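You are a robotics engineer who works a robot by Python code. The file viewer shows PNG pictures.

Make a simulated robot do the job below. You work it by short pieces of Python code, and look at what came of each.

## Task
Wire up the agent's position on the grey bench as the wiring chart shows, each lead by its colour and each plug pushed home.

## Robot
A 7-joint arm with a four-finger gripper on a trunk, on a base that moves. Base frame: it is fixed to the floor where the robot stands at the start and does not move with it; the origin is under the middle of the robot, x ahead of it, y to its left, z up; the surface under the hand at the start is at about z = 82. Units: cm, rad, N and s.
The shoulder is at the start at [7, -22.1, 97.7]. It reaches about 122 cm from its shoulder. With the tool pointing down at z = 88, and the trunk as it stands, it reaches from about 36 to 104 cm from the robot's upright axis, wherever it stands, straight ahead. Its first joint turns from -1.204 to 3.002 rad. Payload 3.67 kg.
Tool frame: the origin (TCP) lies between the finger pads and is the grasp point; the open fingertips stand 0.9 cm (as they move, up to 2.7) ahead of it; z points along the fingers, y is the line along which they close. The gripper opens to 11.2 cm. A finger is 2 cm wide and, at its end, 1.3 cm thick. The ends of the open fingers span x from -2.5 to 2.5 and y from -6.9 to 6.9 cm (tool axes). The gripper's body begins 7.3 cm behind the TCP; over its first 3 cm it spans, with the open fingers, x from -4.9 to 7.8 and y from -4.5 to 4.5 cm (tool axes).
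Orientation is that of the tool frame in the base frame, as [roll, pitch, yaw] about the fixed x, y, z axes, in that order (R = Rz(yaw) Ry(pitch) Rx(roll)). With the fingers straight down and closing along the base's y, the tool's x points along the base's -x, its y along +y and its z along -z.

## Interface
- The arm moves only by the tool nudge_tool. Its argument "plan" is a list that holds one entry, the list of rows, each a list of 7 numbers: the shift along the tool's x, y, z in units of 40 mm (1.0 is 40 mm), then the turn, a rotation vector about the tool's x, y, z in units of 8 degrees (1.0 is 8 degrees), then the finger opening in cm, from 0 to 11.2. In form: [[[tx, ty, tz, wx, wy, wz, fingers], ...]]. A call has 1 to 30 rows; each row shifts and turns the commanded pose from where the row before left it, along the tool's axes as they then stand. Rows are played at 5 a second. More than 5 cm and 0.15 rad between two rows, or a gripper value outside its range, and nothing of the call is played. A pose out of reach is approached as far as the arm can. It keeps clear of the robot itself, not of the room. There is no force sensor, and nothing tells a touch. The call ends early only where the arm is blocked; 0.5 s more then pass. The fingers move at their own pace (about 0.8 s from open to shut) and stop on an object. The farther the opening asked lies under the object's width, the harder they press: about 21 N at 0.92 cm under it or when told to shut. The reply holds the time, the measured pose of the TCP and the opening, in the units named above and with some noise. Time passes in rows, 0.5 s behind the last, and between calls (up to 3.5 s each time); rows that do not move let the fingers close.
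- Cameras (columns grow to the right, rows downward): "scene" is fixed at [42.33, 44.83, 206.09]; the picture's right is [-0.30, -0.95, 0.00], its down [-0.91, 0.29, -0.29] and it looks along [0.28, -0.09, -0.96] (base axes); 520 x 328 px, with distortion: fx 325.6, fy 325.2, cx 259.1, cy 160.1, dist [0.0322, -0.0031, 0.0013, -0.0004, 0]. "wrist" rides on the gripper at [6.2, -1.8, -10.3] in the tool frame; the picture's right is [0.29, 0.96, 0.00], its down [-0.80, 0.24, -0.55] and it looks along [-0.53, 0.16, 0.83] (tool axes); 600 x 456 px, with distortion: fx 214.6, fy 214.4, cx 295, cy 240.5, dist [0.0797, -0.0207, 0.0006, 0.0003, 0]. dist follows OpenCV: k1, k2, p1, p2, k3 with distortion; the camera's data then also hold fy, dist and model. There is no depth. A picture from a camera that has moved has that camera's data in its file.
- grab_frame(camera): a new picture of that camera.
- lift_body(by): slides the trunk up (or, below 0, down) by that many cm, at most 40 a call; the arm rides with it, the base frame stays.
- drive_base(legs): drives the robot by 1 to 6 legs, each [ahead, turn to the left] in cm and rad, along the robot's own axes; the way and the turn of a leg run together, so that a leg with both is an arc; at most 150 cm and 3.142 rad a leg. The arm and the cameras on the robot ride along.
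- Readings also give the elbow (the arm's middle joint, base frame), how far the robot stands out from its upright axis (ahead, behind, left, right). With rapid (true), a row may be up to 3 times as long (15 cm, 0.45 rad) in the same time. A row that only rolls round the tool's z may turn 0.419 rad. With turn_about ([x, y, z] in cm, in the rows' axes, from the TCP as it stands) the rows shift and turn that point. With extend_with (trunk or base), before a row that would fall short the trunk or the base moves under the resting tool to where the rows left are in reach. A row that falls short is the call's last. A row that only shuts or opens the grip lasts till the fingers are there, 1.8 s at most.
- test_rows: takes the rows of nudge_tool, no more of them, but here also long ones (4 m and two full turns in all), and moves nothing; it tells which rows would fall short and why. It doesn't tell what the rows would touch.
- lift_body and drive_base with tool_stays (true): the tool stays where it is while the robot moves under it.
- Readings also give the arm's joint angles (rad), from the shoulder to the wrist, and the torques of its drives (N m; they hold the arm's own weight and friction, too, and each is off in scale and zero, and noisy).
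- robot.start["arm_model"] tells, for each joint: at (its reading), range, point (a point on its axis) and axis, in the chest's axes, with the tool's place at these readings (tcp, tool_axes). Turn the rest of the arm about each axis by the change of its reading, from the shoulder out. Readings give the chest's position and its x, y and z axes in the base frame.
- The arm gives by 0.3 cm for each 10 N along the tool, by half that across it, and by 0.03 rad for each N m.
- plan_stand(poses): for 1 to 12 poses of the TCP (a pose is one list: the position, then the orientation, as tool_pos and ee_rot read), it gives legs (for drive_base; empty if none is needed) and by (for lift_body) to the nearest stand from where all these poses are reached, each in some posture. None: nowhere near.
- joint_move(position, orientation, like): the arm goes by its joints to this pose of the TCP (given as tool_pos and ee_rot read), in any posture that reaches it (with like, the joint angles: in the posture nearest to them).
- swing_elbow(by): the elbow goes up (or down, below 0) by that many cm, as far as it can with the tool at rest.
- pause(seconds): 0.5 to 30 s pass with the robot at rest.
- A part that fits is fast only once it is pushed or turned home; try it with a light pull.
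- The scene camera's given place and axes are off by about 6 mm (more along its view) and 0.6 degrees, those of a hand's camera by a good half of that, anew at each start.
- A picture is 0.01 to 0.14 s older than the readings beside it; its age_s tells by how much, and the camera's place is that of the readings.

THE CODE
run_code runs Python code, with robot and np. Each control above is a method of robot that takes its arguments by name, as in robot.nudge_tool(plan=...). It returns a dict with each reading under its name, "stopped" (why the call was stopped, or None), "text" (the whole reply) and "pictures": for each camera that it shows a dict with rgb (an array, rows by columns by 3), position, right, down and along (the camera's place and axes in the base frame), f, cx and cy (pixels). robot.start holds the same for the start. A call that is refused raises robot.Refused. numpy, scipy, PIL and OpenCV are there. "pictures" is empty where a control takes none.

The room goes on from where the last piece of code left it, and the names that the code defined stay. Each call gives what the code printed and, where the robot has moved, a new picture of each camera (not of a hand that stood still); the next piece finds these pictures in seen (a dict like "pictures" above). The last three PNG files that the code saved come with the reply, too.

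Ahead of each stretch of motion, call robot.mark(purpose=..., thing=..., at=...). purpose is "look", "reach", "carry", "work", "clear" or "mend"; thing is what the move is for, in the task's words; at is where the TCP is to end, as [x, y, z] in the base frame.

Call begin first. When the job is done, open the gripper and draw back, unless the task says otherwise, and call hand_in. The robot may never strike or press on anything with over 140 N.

Request:
begin()

```text
The code runs in /workdir/runs/start0.
time: 0.0
tool_pos: [90.05, -16.72, 101.95]
ee_rot: [3.14, 0.0, -3.141]
gripper_width: 11.21
joint angles: [2.44, -0.012, 0.098, 1.178, -0.058, -1.264, 0.099]
joint torques: [44.68, 1.97, -4.37, -19.69, 0.14, -0.71, 0.3]
elbow: [43.38, -21.13, 135.02]
trunk travel left (down, up): [-42.5, 41.5]
robot x, y, heading: [0.33, 0.12, 0.001]
stands out: [95.0, 28.0, 30.0, 30.0]
chest position: [0.04, -0.01, 97.66]
chest axes: [[1.0, 0.0, -0.0002], [0.0, 1.0, 0.0003], [0.0002, -0.0003, 1.0]]
at 0 s; pictures: scene, wrist
```

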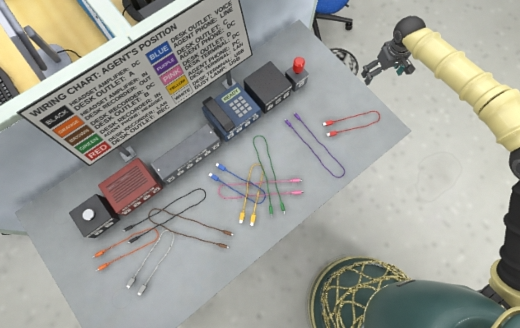

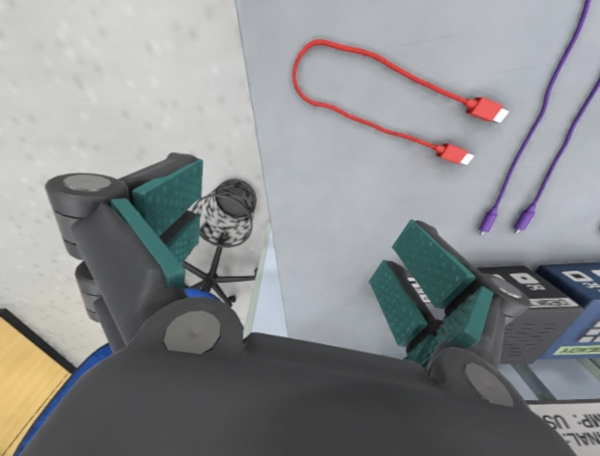

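```python
import numpy as np, cv2
from PIL import Image
print(robot.start.keys())
for k,v in robot.start.items():
    if k not in('pictures',): print(k, v)
for c,p in robot.start['pictures'].items():
    print(c,{k:(v if k!='rgb' else v.shape) for k,v in p.items()})
def save(img,name,scale=1,crop=None):
    if crop is not None:
        x0,y0,x1,y1=crop; img=img[y0:y1,x0:x1]
    if scale!=1: img=cv2.resize(img,None,fx=scale,fy=scale,interpolation=cv2.INTER_CUBIC)
    Image.fromarray(img).save(name)
S=robot.start['pictures']['scene']
save(S['rgb'],'s0.png',3)
save(S['rgb'],'s1.png',5,(10,0,270,180))
```

```text
dict_keys(['stopped', 'text', 'time', 'tool_pos', 'ee_rot', 'gripper_width', 'joint angles', 'joint torques', 'elbow', 'trunk travel left (down, up)', 'robot x, y, heading', 'stands out', 'chest position', 'chest axes', 'pictures', 'arm_model'])
stopped None
text time: 0.0
tool_pos: [90.05, -16.72, 101.95]
ee_rot: [3.14, 0.0, -3.141]
gripper_width: 11.21
joint angles: [2.44, -0.012, 0.098, 1.178, -0.058, -1.264, 0.099]
joint torques: [44.68, 1.97, -4.37, -19.69, 0.14, -0.71, 0.3]
elbow: [43.38, -21.13, 135.02]
trunk travel left (down, up): [-42.5, 41.5]
robot x, y, heading: [0.33, 0.12, 0.001]
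stands out: [95.0, 28.0, 30.0, 30.0]
chest position: [0.04, -0.01, 97.66]
chest axes: [[1.0, 0.0, -0.0002], [0.0, 1.0, 0.0003], [0.0002, -0.0003, 1.0]]
time 0.0
tool_pos [90.05, -16.72, 101.95]
ee_rot [3.14, 0.0, -3.141]
gripper_width 11.21
joint angles [2.44, -0.012, 0.098, 1.178, -0.058, -1.264, 0.099]
joint torques [44.68, 1.97, -4.37, -19.69, 0.14, -0.71, 0.3]
elbow [43.38, -21.13, 135.02]
trunk travel left (down, up) [-42.5, 41.5]
robot x, y, heading [0.33, 0.12, 0.001]
stands out [95.0, 28.0, 30.0, 30.0]
chest position [0.04, -0.01, 97.66]
chest axes [[1.0, 0.0, -0.0002], [0.0, 1.0, 0.0003], [0.0002, -0.0003, 1.0]]
arm_model {'at': [2.43997, -0.01187, 0.09844, 1.1781, -0.05707, -1.26397, 0.10036], 'range': [[-1.15192, 2.96706], [-0.40143, 2.56563], [-2.56563, 2.56563], [0.03491, 2.51327], [-2.86234, 2.86234], [-2.00713, 2.00713], [-3.00197, 3.00197]], 'point': [[6.98, -13.59, 0.01], [6.98, -22.12, 0.02], [17.04, -21.93, 11.93], [43.31, -21.13, 37.39], [58.99, -19.77, 36.23], [89.96, -16.66, 26.38], [89.96, -16.66, 20.88]], 'axis': [[0.0, -1.0, 0.0003], [0.7639, -0.0002, -0.6453], [0.6452, 0.0121, 0.7639], [-0.0828, 0.9951, 0.0541], [0.9486, 0.0953, -0.3019], [0.1001, -0.995, 0.0003], [0.0002, -0.0003, -1.0]], 'slides': [False, False, False, False, False, False, False], 'tcp': [89.96, -16.66, 4.23], 'tool_axes': [[-1.0, 0.0, -0.0002], [0.0, 1.0, -0.0003], [0.0002, -0.0003, -1.0]]}
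scene {'position': array([ 42.33,  44.83, 206.09]), 'right': array([-0.3031, -0.953 ,  0.    ]), 'down': array([-0.9121,  0.2901, -0.2896]), 'along': array([ 0.276 , -0.0878, -0.9571]), 'f': 325.6, 'cx': 259.1, 'cy': 160.1, 'fy': 325.2, 'dist': array([ 0.0322, -0.0031,  0.0013, -0.0004,  0.    ]), 'model': 'radial', 'age_s': 0.085, 'rgb': (328, 520, 3)}
wrist {'position': array([ 83.97, -18.6 , 112.08]), 'right': array([-0.2881,  0.9576,  0.0016]), 'down': array([0.797 , 0.2388, 0.5548]), 'along': array([ 0.5309,  0.1611, -0.832 ]), 'f': 214.6, 'cx': 295.0, 'cy': 240.5, 'fy': 214.4, 'dist': array([ 0.0797, -0.0207,  0.0006,  0.0003,  0.    ]), 'model': 'radial', 'age_s': 0.032, 'rgb': (456, 600, 3)}
at 0 s; pictures: s0.png, s1.png
```

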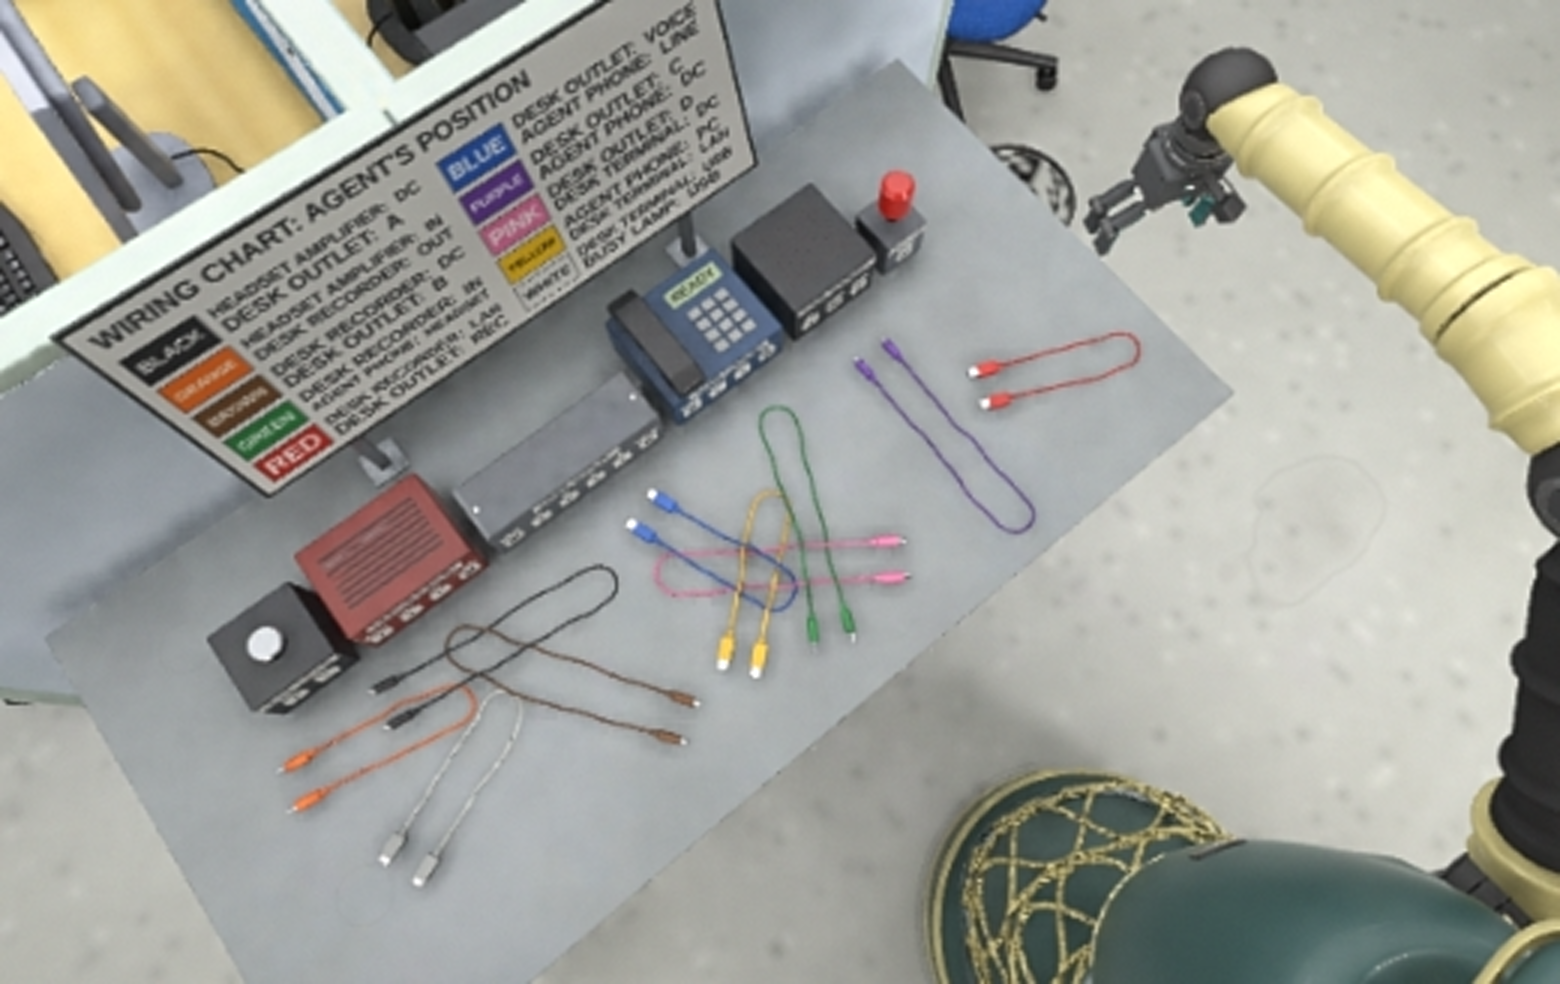

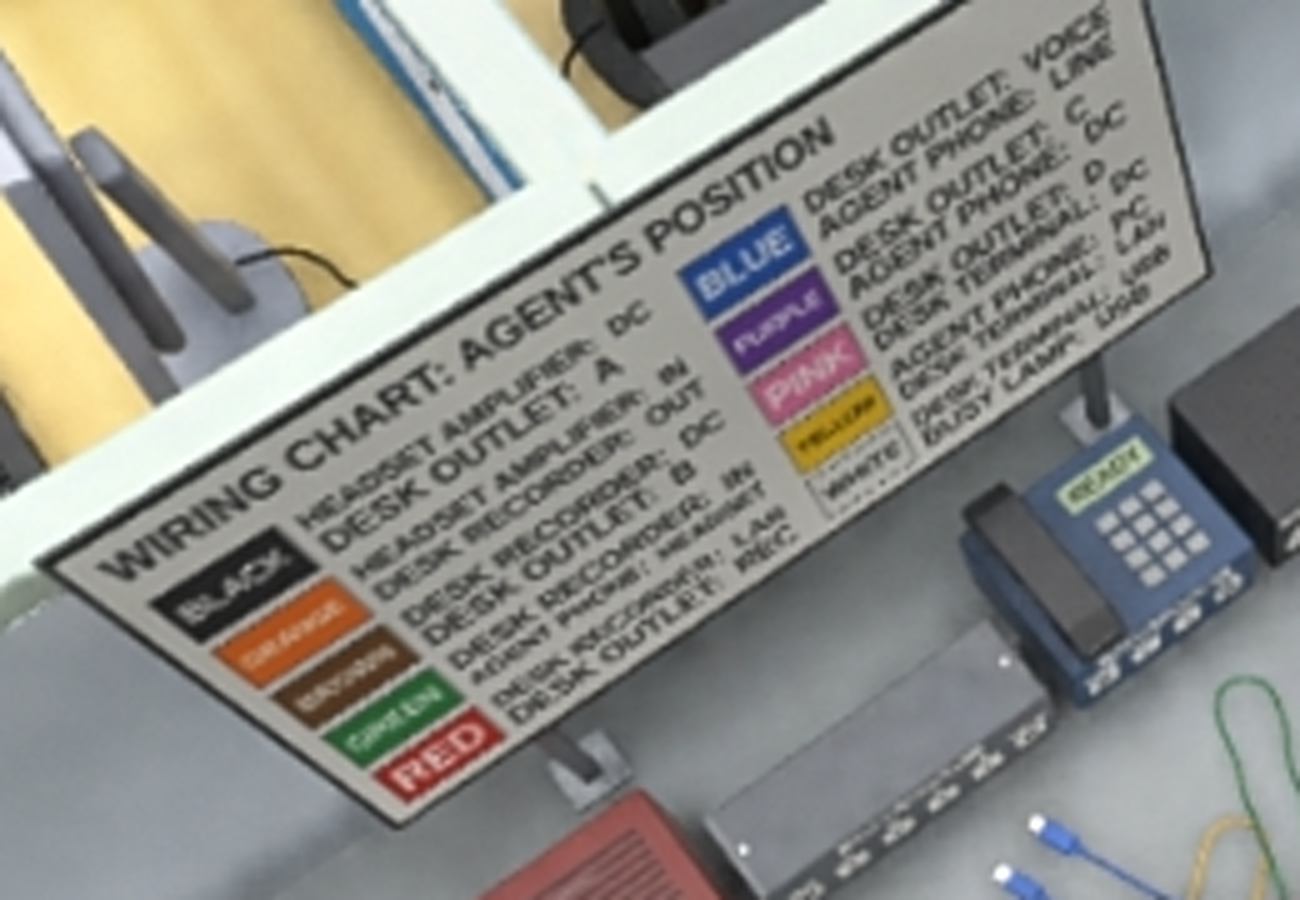

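```python
from scipy.spatial.transform import Rotation as Rot
def Kd(p): return np.array([[p['f'],0,p['cx']],[0,p['fy'],p['cy']],[0,0,1.]]), np.array(p['dist'],float)
def Rc(p): return np.array([p['right'],p['down'],p['along']],float)
def ray(p,uv):
    K,d=Kd(p); uv=np.array(uv,float).reshape(-1,1,2)
    n=cv2.undistortPointsIter(uv,K,d,None,None,(cv2.TERM_CRITERIA_COUNT|cv2.TERM_CRITERIA_EPS,50,1e-9)).reshape(-1,2)
    r=np.c_[n,np.ones(len(n))]@Rc(p)
    return r/np.linalg.norm(r,axis=1)[:,None]
def hit(p,uv,z):
    r=ray(p,uv); o=np.array(p['position'],float)
    t=(z-o[2])/r[:,2]
    return np.squeeze(o+r*t[:,None])
def proj(p,P):
    P=np.array(P,float); sh=P.shape[:-1]; P=P.reshape(-1,3)
    c=(P-p['position'])@Rc(p).T
    x=c[:,0]/c[:,2]; y=c[:,1]/c[:,2]; r2=x*x+y*y
    k1,k2,p1,p2,k3=p['dist']
    f=1+k1*r2+k2*r2**2+k3*r2**3
    xd=x*f+2*p1*x*y+p2*(r2+2*x*x); yd=y*f+p1*(r2+2*y*y)+2*p2*x*y
    uv=np.c_[p['f']*xd+p['cx'],p['fy']*yd+p['cy']]
    uv[(c[:,2]<=0.01)|(r2>3.6)]=-1e4
    return uv.reshape(sh+(2,))
def grab(cam,n=1):
    ims=[];ps=[]
    for i in range(n):
        p=robot.grab_frame(camera=cam)['pictures'][cam]; ims.append(p['rgb'].astype(np.float32)); ps.append(p)
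    p=dict(p); p['rgb']=np.clip(np.mean(ims,0)+.5,0,255).astype(np.uint8)
    for k in('position','right','down','along'): p[k]=np.mean([q[k] for q in ps],0)
    return p
def warp(p,O,ex,ey,ur,vr,ppc):
    us=np.arange(ur[0],ur[1],1/ppc); vs=np.arange(vr[0],vr[1],1/ppc)
    U,V=np.meshgrid(us,vs)
    P=np.array(O)+U[...,None]*np.array(ex)+V[...,None]*np.array(ey)
    uv=proj(p,P).astype(np.float32)
    return cv2.remap(p['rgb'],uv[...,0],uv[...,1],cv2.INTER_CUBIC)
r=robot.grab_frame(camera='scene'); print(r['text'])
S0=grab('scene',12); W0=grab('wrist',8)
print(hit(S0,[(1232/3,393/3),(897/3,60/3),(46/3,638/3),(530/3,983/3),(245/3,983/3)],82))
save(S0['rgb'],'s0.png',4,(10,20,420,328))
save(W0['rgb'],'w0.png',2.5)
```

```text
taken
[[ 71.26325544 -29.06491494  82.        ]
 [136.22420372  -4.11120395  82.        ]
 [ 86.21342311 126.31649655  82.        ]
 [ 29.70064201  78.33815006  82.        ]
 [ 39.76902631 108.77382329  82.        ]]
at 0 s; pictures: s0.png, w0.png
```

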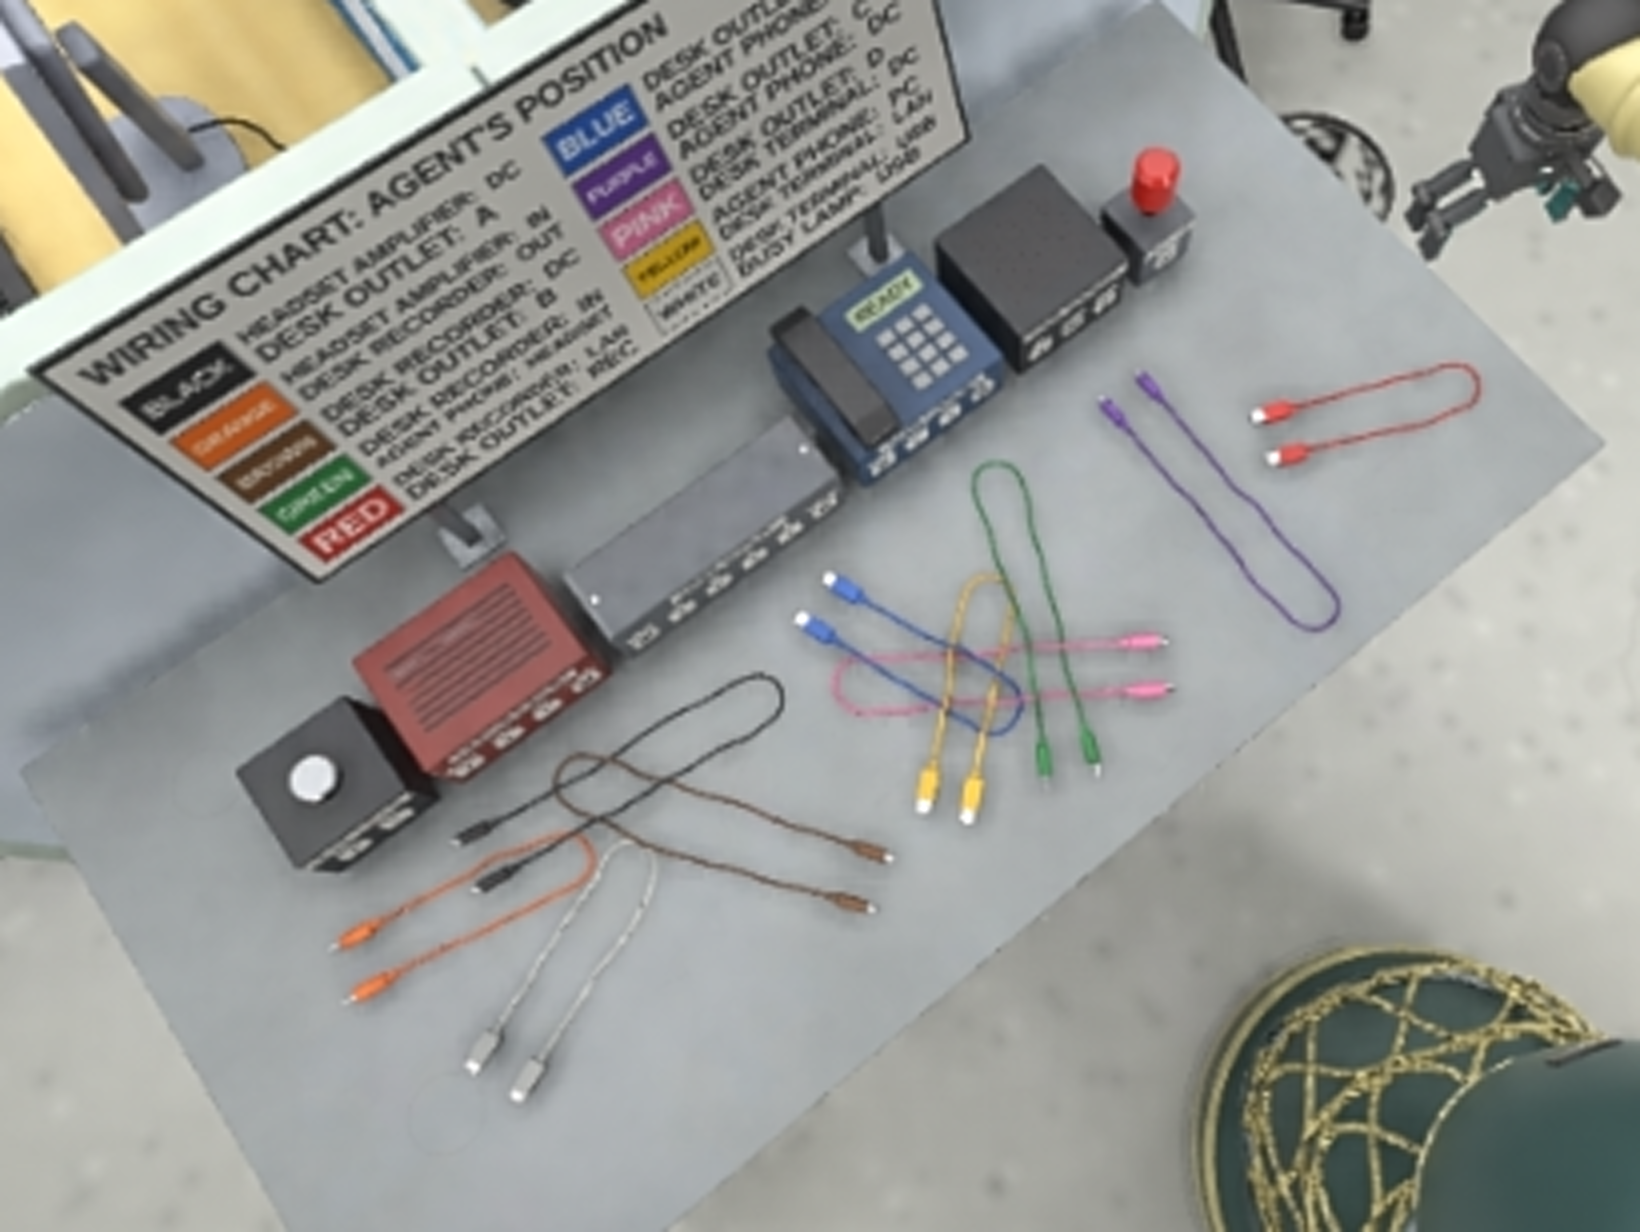

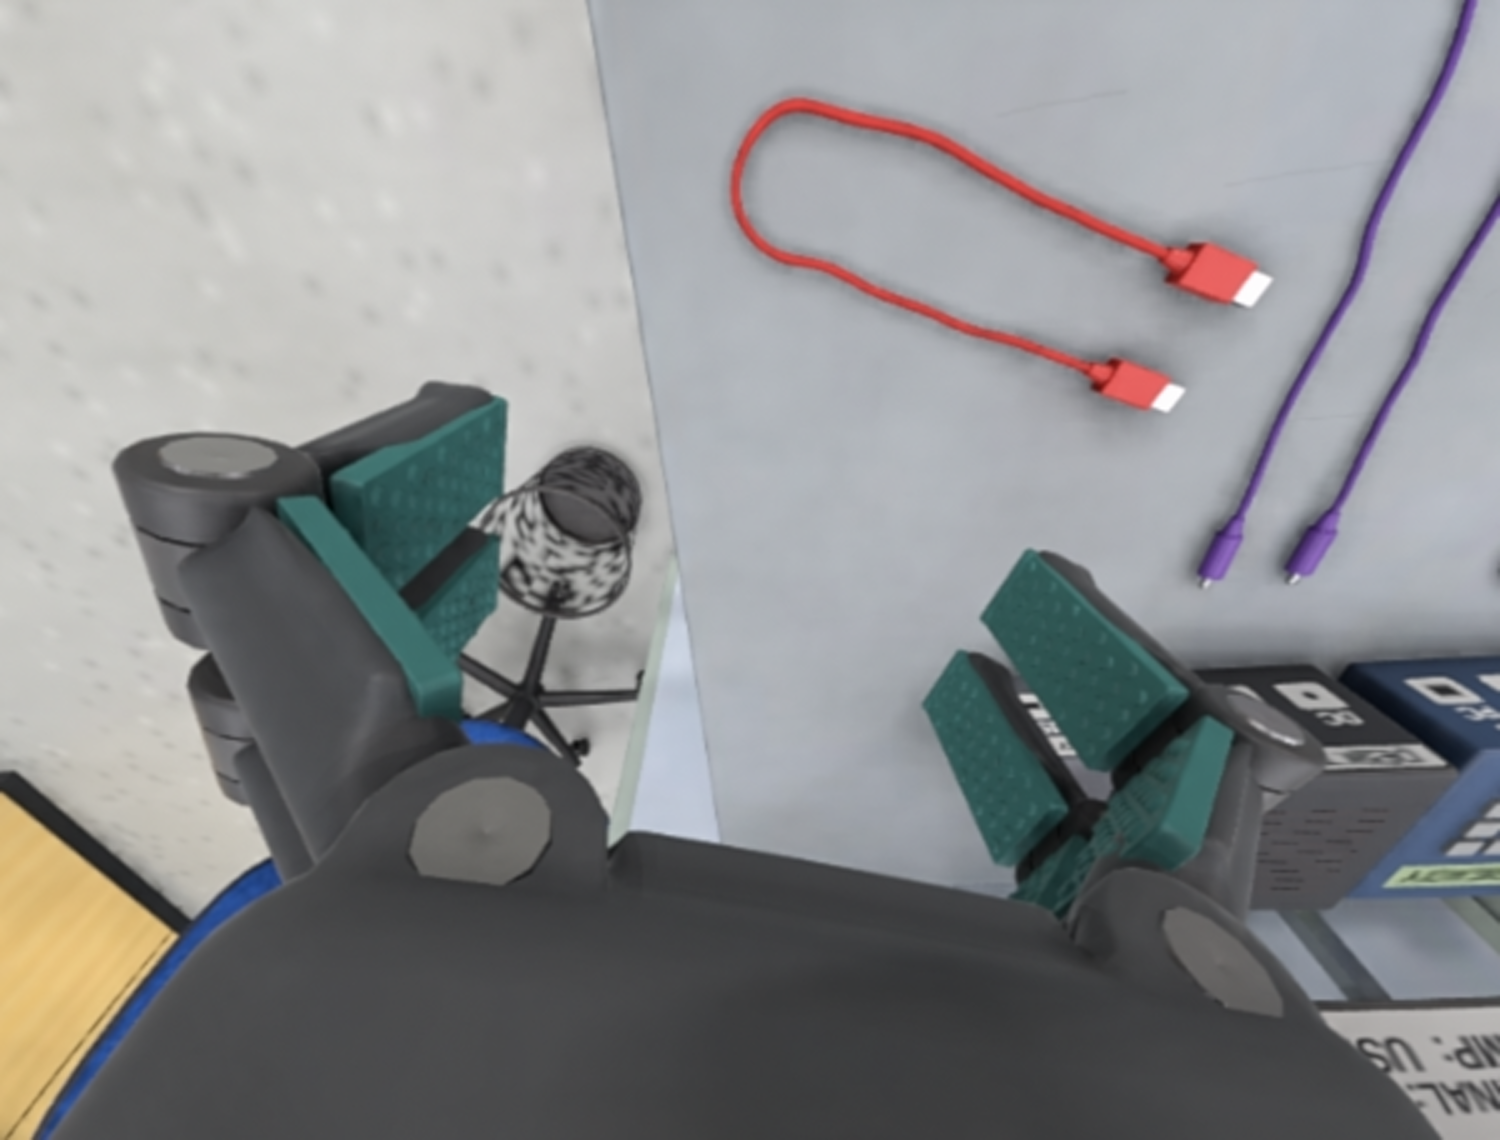

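```python
th=np.arctan2(0.361,0.9326); print(th)
EX=np.array([np.cos(th),np.sin(th),0]); EY=np.array([-np.sin(th),np.cos(th),0]); EZ=np.array([0,0,1.])
RB=np.array([EX,EY,EZ]).T   # bench->base
def toB(P): return np.array(P,float)@RB
def frB(P): return np.array(P,float)@RB.T
print(toB(hit(S0,[(1232/3,393/3),(897/3,60/3),(46/3,638/3),(530/3,983/3),(245/3,983/3)],82)))
def top(p,z,xr,yr,ppc,grid=5,lab=True):
    # picture: up = +X(bench), left = +Y(bench)
    img=warp(p,frB([xr[1],yr[1],z]),-EY,-EX,(0,yr[1]-yr[0]),(0,xr[1]-xr[0]),ppc).copy()
    if grid:
        for X in np.arange(np.ceil(xr[0]/grid)*grid,xr[1],grid):
            for Y in np.arange(np.ceil(yr[0]/grid)*grid,yr[1],grid):
                cv2.drawMarker(img,(int(round((yr[1]-Y)*ppc)),int(round((xr[1]-X)*ppc))),(255,255,0),cv2.MARKER_CROSS,5,1)
            cv2.putText(img,'%g'%X,(0,int((xr[1]-X)*ppc)+4),0,0.42,(0,255,255),1,cv2.LINE_AA)
        for Y in np.arange(np.ceil(yr[0]/grid)*grid,yr[1],grid):
            cv2.putText(img,'%g'%Y,(int((yr[1]-Y)*ppc)-8,12),0,0.42,(0,255,255),1,cv2.LINE_AA)
    return img
save(top(S0,82.5,(50,130),(-56,92),11),'t0.png')
save(top(W0,82.5,(60,110),(-56,0),20),'t1.png')
save(top(S0,82.5,(60,110),(-56,0),20),'t2.png')
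```

```text
0.3693276412970486
[[ 55.96589357 -52.83029069  82.        ]
 [125.55454514 -53.00935644  82.        ]
 [125.99887687  86.67695572  82.        ]
 [ 55.97710639  62.3342398   82.        ]
 [ 76.35351003  87.08307294  82.        ]]
at 0 s; pictures: t0.png, t1.png, t2.png
```

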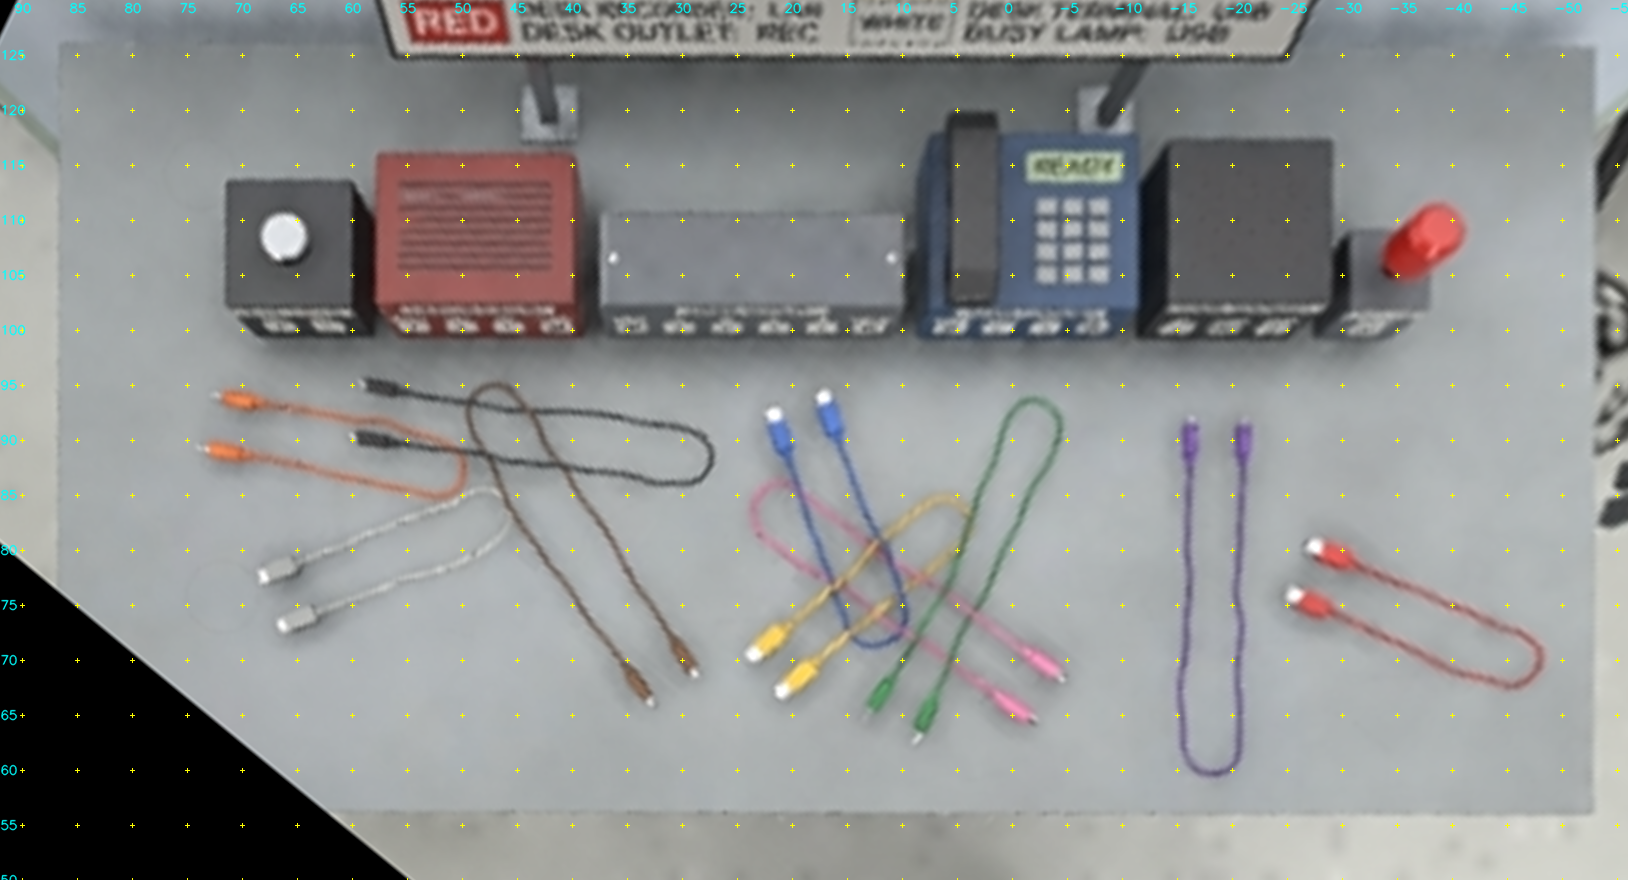

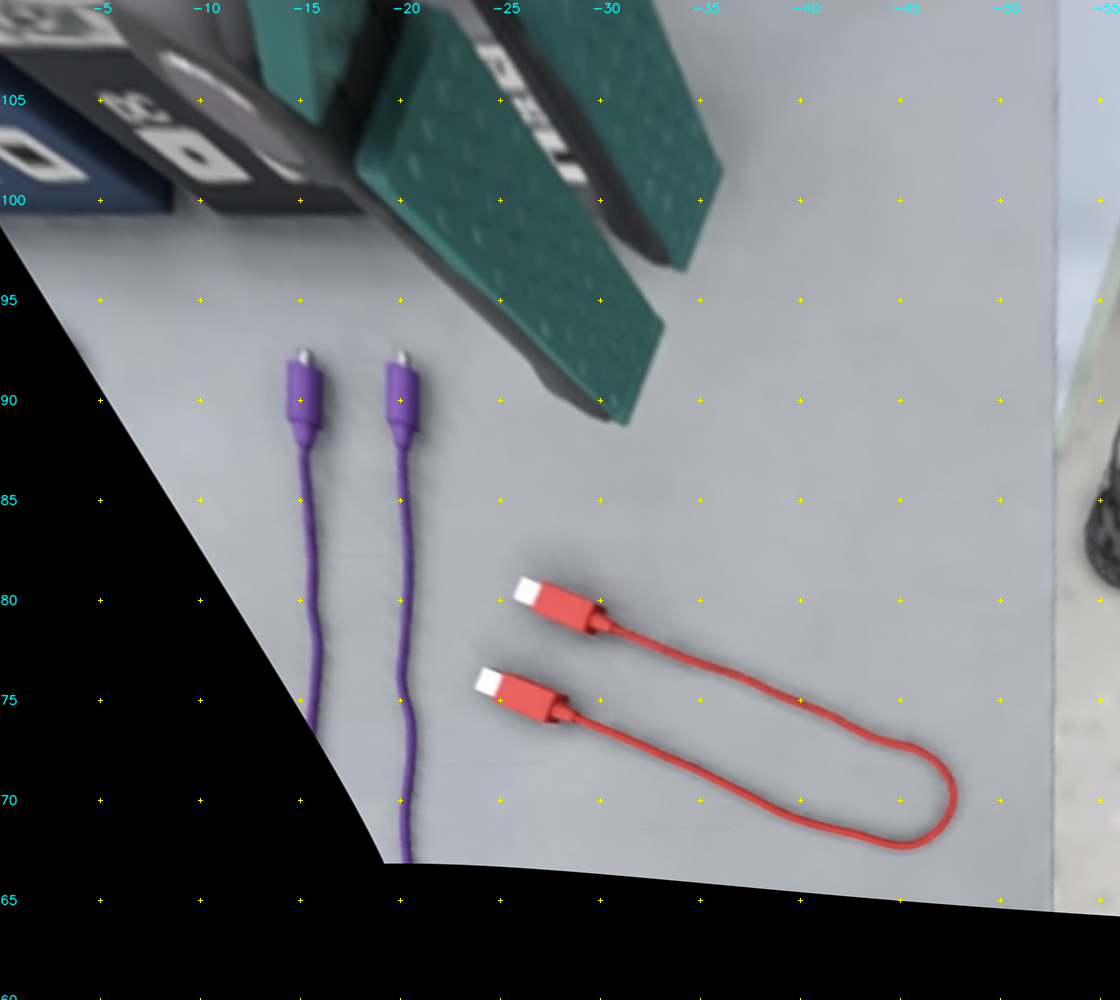

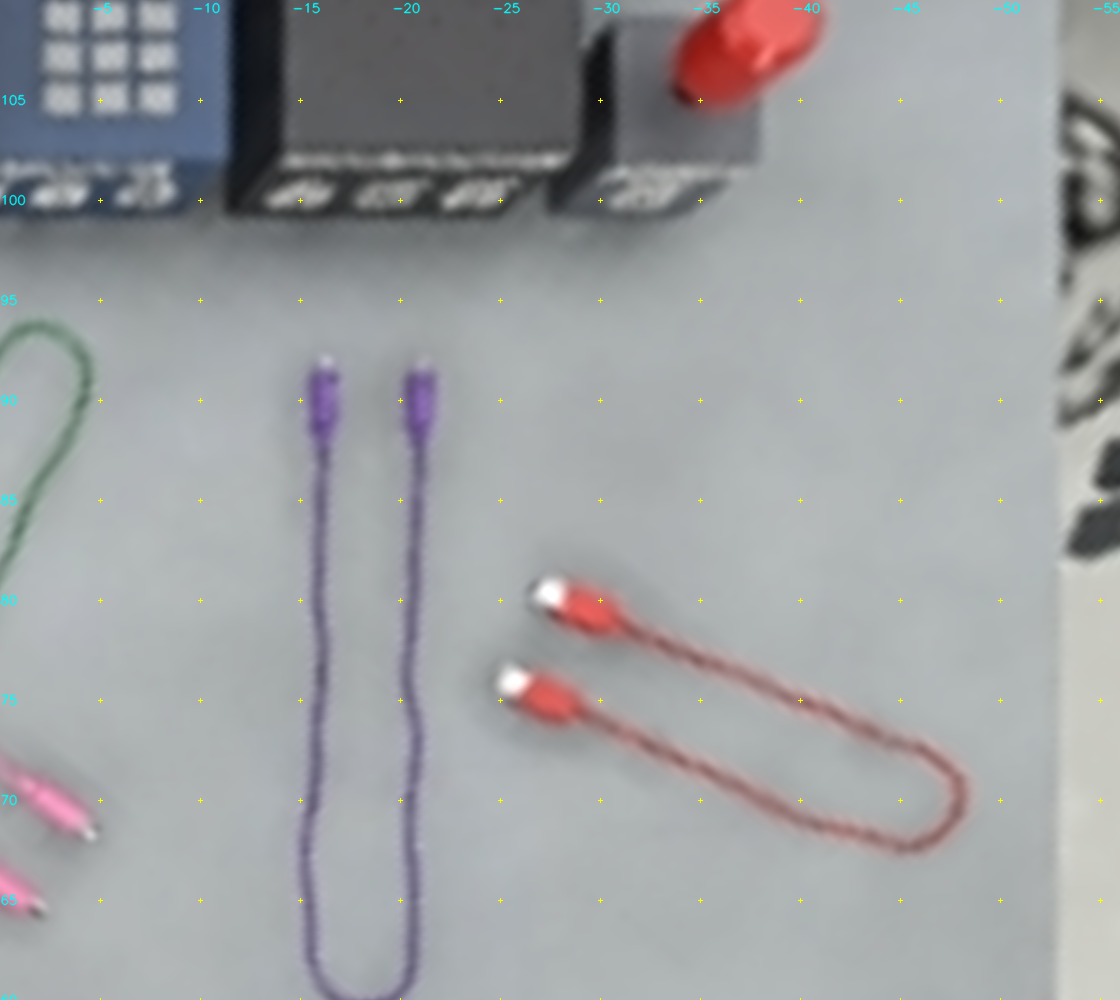

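```python
def front(p,X,yr,zr,ppc,grid=2):
    img=warp(p,frB([X,yr[1],zr[1]]),-EY,-EZ,(0,yr[1]-yr[0]),(0,zr[1]-zr[0]),ppc).copy()
    if grid:
        for Z in np.arange(np.ceil(zr[0]/grid)*grid,zr[1],grid):
            cv2.putText(img,'%g'%Z,(0,int((zr[1]-Z)*ppc)+4),0,0.42,(0,255,255),1,cv2.LINE_AA)
            cv2.line(img,(22,int(round((zr[1]-Z)*ppc))),(32,int(round((zr[1]-Z)*ppc))),(0,255,255))
        for Y in np.arange(np.ceil(yr[0]/grid)*grid,yr[1],grid):
            cv2.putText(img,'%g'%Y,(int((yr[1]-Y)*ppc)-8,12),0,0.42,(0,255,255),1,cv2.LINE_AA)
            cv2.line(img,(int(round((yr[1]-Y)*ppc)),14),(int(round((yr[1]-Y)*ppc)),22),(0,255,255))
    return img
save(np.vstack([front(S0,99.3,(16,74),(78,96),26),front(S0,99.3,(-40,18),(78,96),26)]),'f0.png')
save(front(W0,99.3,(-36,0),(78,96),40),'f1.png')
```

```text
at 0 s; pictures: f0.png, f1.png
```

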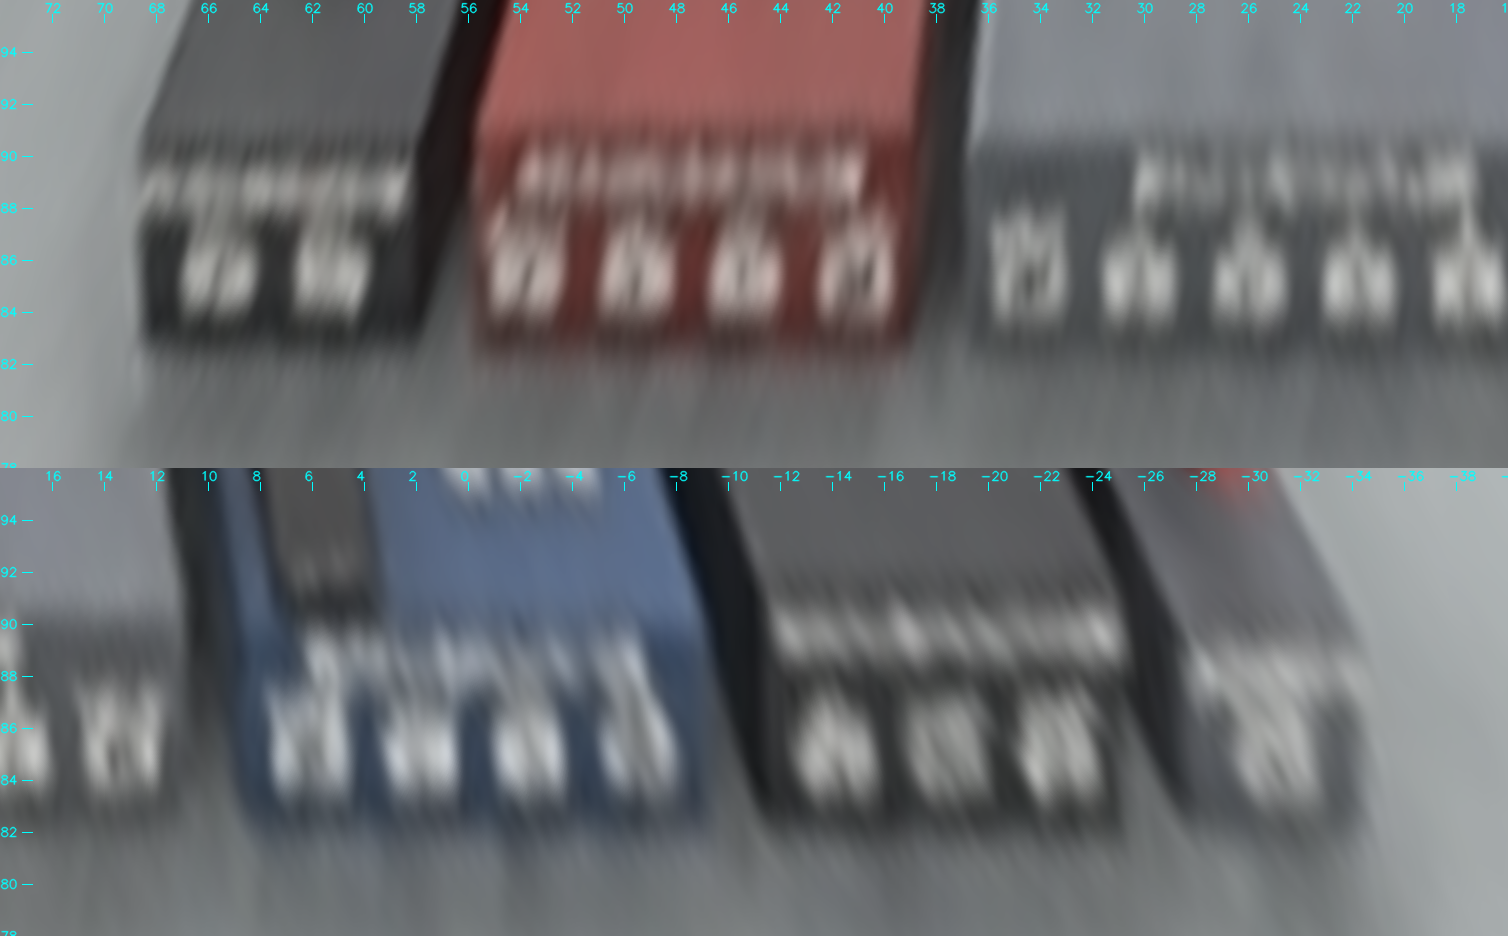

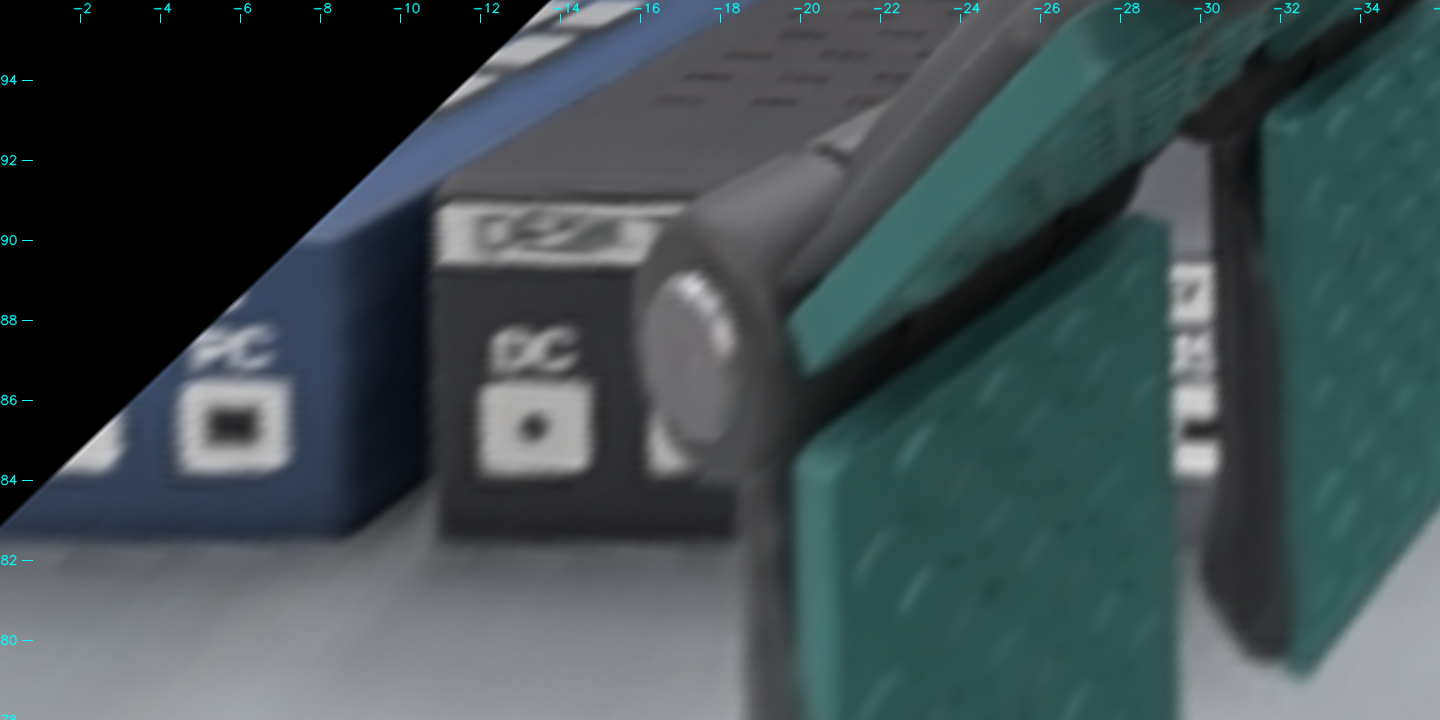

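```python
r=robot.grab_frame(camera='wrist'); print({k:v for k,v in r.items() if k!='pictures'})
ps=[robot.grab_frame(camera='wrist')['pictures']['wrist'] for i in range(10)]
print(np.array([np.r_[p['position'],p['along'],p['right']] for p in ps]))
print(np.std([p['rgb'].astype(float) for p in ps],0).mean())
AM=robot.start['arm_model']
def fk(q,full=False):
    R=np.eye(3); t=np.zeros(3); pts=[];axs=[]
    for i in range(7):
        a=np.array(AM['axis'][i]); a/=np.linalg.norm(a); p=np.array(AM['point'][i])
        pts.append(R@p+t); axs.append(R@a)
        Ri=Rot.from_rotvec(a*(q[i]-AM['at'][i])).as_matrix()
        t=R@(p-Ri@p)+t; R=R@Ri
    P=R@np.array(AM['tcp'])+t; Rt=R@np.array(AM['tool_axes']).T
    return (P,Rt,np.array(pts),np.array(axs)) if full else (P,Rt)
print(fk(AM['at']))
```

```text
{'stopped': None, 'text': 'taken', 'taken': ''}
[[ 8.3970e+01 -1.8600e+01  1.1208e+02  5.3090e-01  1.6110e-01 -8.3200e-01
  -2.8810e-01  9.5760e-01  1.6000e-03]
 [ 8.3970e+01 -1.8600e+01  1.1208e+02  5.3090e-01  1.6110e-01 -8.3200e-01
  -2.8810e-01  9.5760e-01  1.6000e-03]
 [ 8.3970e+01 -1.8600e+01  1.1208e+02  5.3090e-01  1.6110e-01 -8.3200e-01
  -2.8810e-01  9.5760e-01  1.6000e-03]
 [ 8.3970e+01 -1.8600e+01  1.1208e+02  5.3090e-01  1.6110e-01 -8.3200e-01
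  -2.8810e-01  9.5760e-01  1.6000e-03]
 [ 8.3970e+01 -1.8600e+01  1.1208e+02  5.3090e-01  1.6110e-01 -8.3200e-01
  -2.8810e-01  9.5760e-01  1.6000e-03]
 [ 8.3970e+01 -1.8600e+01  1.1208e+02  5.3090e-01  1.6110e-01 -8.3200e-01
  -2.8810e-01  9.5760e-01  1.6000e-03]
 [ 8.3970e+01 -1.8600e+01  1.1208e+02  5.3090e-01  1.6110e-01 -8.3200e-01
  -2.8810e-01  9.5760e-01  1.6000e-03]
 [ 8.3970e+01 -1.8600e+01  1.1208e+02  5.3090e-01  1.6110e-01 -8.3200e-01
  -2.8810e-01  9.5760e-01  1.6000e-03]
 [ 8.3970e+01 -1.8600e+01  1.1208e+02  5.3090e-01  1.6110e-01 -8.3200e-01
  -2.8810e-01  9.5760e-01  1.6000e-03]
 [ 8.3970e+01 -1.8600e+01  1.1208e+02  5.3090e-01  1.6110e-01 -8.3200e-01
  -2.8810e-01  9.5760e-01  1.6000e-03]]
4.311315013785323
(array([ 89.96, -16.66,   4.23]), array([[-1.e+00,  0.e+00,  2.e-04],
       [ 0.e+00,  1.e+00, -3.e-04],
       [-2.e-04, -3.e-04, -1.e+00]]))
at 0 s; pictures: none, as the robot has not moved
```

```python
from scipy.optimize import least_squares
RNG=np.array(AM['range'])
def Rdown(psi):
    # tool pointing down, tool -x (forward) at heading psi, in the given frame
    c,s=np.cos(psi),np.sin(psi)
    return np.array([[-c,-s,0],[-s,c,0],[0,0,-1.]]).T
def ik(P,R,q0,qref=None,it=60):
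    q=np.array(q0,float); qref=q0 if qref is None else qref
    for k in range(it):
        p,Rt,pts,axs=fk(q,True)
        e=np.r_[(P-p)/50,Rot.from_matrix(R@Rt.T).as_rotvec()]
        J=np.vstack([np.cross(axs,p-pts).T/50,axs.T])
        Jp=J.T@np.linalg.inv(J@J.T+1e-4*np.eye(6))
        dq=Jp@e+(np.eye(7)-Jp@J)@(0.2*(qref-q))*(k<it-10)
        n=np.abs(dq).max()
        q=np.clip(q+dq*min(1,0.3/max(n,1e-9)),RNG[:,0],RNG[:,1])
        if np.linalg.norm(e)<1e-4 and n<2e-3: break
    return q,np.linalg.norm(e),pts,np.linalg.svd(J)[1][-1]
plugs={'or1':(93.7,70.3,12),'or2':(89,71.3,10),'bk1':(94.8,57.3,10),'bk2':(90,58,5),'wh1':(78.2,66.3,20),'wh2':(73.8,64.7,20),'br1':(67.8,34,-145),'br2':(70.3,30,-148),
'bl1':(90.5,21.2,18),'bl2':(92,16.5,18),'ye1':(72,22,130),'ye2':(68.5,19.5,130),'gr1':(66.8,12,150),'gr2':(64.8,8,157),'pi1':(69.7,-2.8,-125),'pi2':(65.7,-0.3,-118),'pu1':(90,-16,0),'pu2':(90,-21,0),'re1':(79.5,-29,68),'re2':(75,-27,68)}
for k in('or1','or2','bk1','bk2'): x,y,a=plugs[k]; plugs[k]=(x,y,90-a)
for k in('wh1','wh2'): x,y,a=plugs[k]; plugs[k]=(x,y,110)
poses=[(x,y,84.7,np.radians(a)) for x,y,a in plugs.values()]+[(96,y,87,0) for y in(65.5,40,17,-6,-31)]
q0=np.array(AM['at'])
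for Xr,Yr,hd,up in [(20,25,0,0),(20,37,0,0),(20,45,0,0),(20,37,0,15),(20,45,0,15),(20,37,0,28),(15,37,0,15),(24,37,0,15),(20,30,0.37,15)]:
    Rr=Rot.from_euler('z',hd).as_matrix(); out=[]
    for x,y,z,a in poses:
        P=Rr.T@(np.array([x,y,z])-[Xr,Yr,97.66+up])
        qq=q0.copy(); qq[6]=np.clip(q0[6]-(a-hd),-2.9,2.9)
        q,e,pts,sm=ik(P,Rdown(a-hd),qq)
        out.append(np.r_[q,e,sm,pts[3,2]+97.66+up])
    out=np.array(out)
    print((Xr,Yr,hd,up),'err',out[:,7].max().round(4),'smin',out[:,8].min().round(3),'elbow',out[:,9].min().round(0),'\n  min',out[:,:7].min(0).round(2),'\n  max',out[:,:7].max(0).round(2))
```

```text
(20, 25, 0, 0) err 0.3196 smin 0.241 elbow 121.0 
  min [ 2.14 -0.4  -0.42  0.85 -0.36 -1.25 -2.57] 
  max [ 2.95  0.43  0.83  2.49  0.21 -0.47  2.98]
(20, 37, 0, 0) err 0.1116 smin 0.336 elbow 128.0 
  min [ 2.33 -0.4  -0.53  1.18 -0.39 -1.07 -2.73] 
  max [ 2.97  0.56  0.71  2.48  0.12 -0.48  2.85]
(20, 45, 0, 0) err 0.0462 smin 0.306 elbow 126.0 
  min [ 2.42 -0.4  -0.58  1.13 -0.4  -1.14 -2.85] 
  max [ 2.97  0.65  0.61  2.43  0.18 -0.5   2.76]
(20, 37, 0, 15) err 0.1698 smin 0.339 elbow 135.0 
  min [ 2.13 -0.4  -0.48  1.2  -0.43 -0.89 -2.74] 
  max [ 2.61  0.63  0.66  2.5   0.13 -0.08  2.85]
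(20, 45, 0, 15) err 0.1007 smin 0.306 elbow 134.0 
  min [ 2.23 -0.4  -0.52  1.16 -0.44 -0.95 -2.83] 
  max [ 2.63  0.73  0.58  2.45  0.1  -0.12  2.76]
(20, 37, 0, 28) err 0.3023 smin 0.321 elbow 139.0 
  min [ 1.92 -0.4  -0.39  1.13 -0.44 -0.79 -2.76] 
  max [2.35 0.7  0.54 2.41 0.13 0.18 2.84]
(15, 37, 0, 15) err 0.1682 smin 0.295 elbow 132.0 
  min [ 2.05 -0.4  -0.4   1.03 -0.4  -0.98 -2.73] 
  max [ 2.57  0.63  0.6   2.39  0.1  -0.16  2.84]
(24, 37, 0, 15) err 0.1928 smin 0.367 elbow 138.0 
  min [ 2.2  -0.4  -0.55  1.32 -0.45 -0.83 -2.76] 
  max [ 2.67  0.64  0.7   2.51  0.15 -0.01  2.86]
(20, 30, 0.37, 15) err 0.2653 smin 0.348 elbow 137.0 
  min [ 2.18 -0.4  -1.03  1.33 -0.49 -0.81 -2.55] 
  max [2.97 0.82 0.39 2.51 0.12 0.05 3.  ]
at 0 s; pictures: none, as the robot has not moved
```

```python
def ikb(P,R,q0,w=0.02,m=0.05):
    def f(q):
        p,Rt=fk(q); return np.r_[(P-p)/5,10*Rot.from_matrix(R@Rt.T).as_rotvec(),w*(q-q0)]
    s=least_squares(f,np.clip(q0,RNG[:,0]+m+1e-3,RNG[:,1]-m-1e-3),bounds=(RNG[:,0]+m,RNG[:,1]-m))
    return s.x,np.linalg.norm(s.fun[:6]),fk(s.x,True)[2]
for Xr,Yr,hd,up in [(18,40,0,0),(18,45,0,0),(18,45,0,10),(18,50,0,10),(18,45,0,20),(15,45,0,10)]:
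    Rr=Rot.from_euler('z',hd).as_matrix(); out=[]
    for x,y,z,a in poses:
        P=Rr.T@(np.array([x,y,z])-[Xr,Yr,97.66+up])
        qq=q0.copy(); qq[6]=np.clip(q0[6]-(a-hd),-2.9,2.9)
        q,e,pts=ikb(P,Rdown(a-hd),qq)
        out.append(np.r_[q,e,pts[3,2]+97.66+up])
    out=np.array(out)
    print((Xr,Yr,hd,up),'err',out[:,7].max().round(4),'elbow',out[:,8].min().round(0),'\n  min',out[:,:7].min(0).round(2),'\n  max',out[:,:7].max(0).round(2))
print(frB([18,45,0]))
```

```text
(18, 40, 0, 0) err 0.0514 elbow 126.0 
  min [ 2.26 -0.35 -0.52  1.19 -0.38 -1.11 -2.95] 
  max [ 2.92  0.59  0.71  2.42  0.08 -0.49  2.81]
(18, 45, 0, 0) err 0.1034 elbow 125.0 
  min [ 2.35 -0.35 -0.55  1.07 -0.39 -1.17 -2.95] 
  max [ 2.92  0.64  0.63  2.39  0.1  -0.5   2.76]
(18, 45, 0, 10) err 0.0002 elbow 131.0 
  min [ 2.22 -0.35 -0.52  1.1  -0.41 -1.04 -2.83] 
  max [ 2.74  0.69  0.64  2.42  0.04 -0.27  2.75]
(18, 50, 0, 10) err 0.0001 elbow 127.0 
  min [ 2.19 -0.35 -0.53  0.95 -0.41 -1.11 -2.89] 
  max [ 2.75  0.75  0.55  2.4   0.1  -0.27  2.7 ]
(18, 45, 0, 20) err 0.0003 elbow 135.0 
  min [ 2.06 -0.35 -0.45  1.08 -0.55 -0.93 -2.84] 
  max [ 2.5   0.76  0.62  2.39  0.05 -0.05  2.74]
(15, 45, 0, 10) err 0.0001 elbow 128.0 
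  min [ 2.17 -0.35 -0.46  0.99 -0.4  -1.09 -2.82] 
  max [ 2.71  0.69  0.6   2.35  0.03 -0.3   2.75]
[ 0.54178273 48.46345501  0.        ]
at 0 s; pictures: none, as the robot has not moved
```

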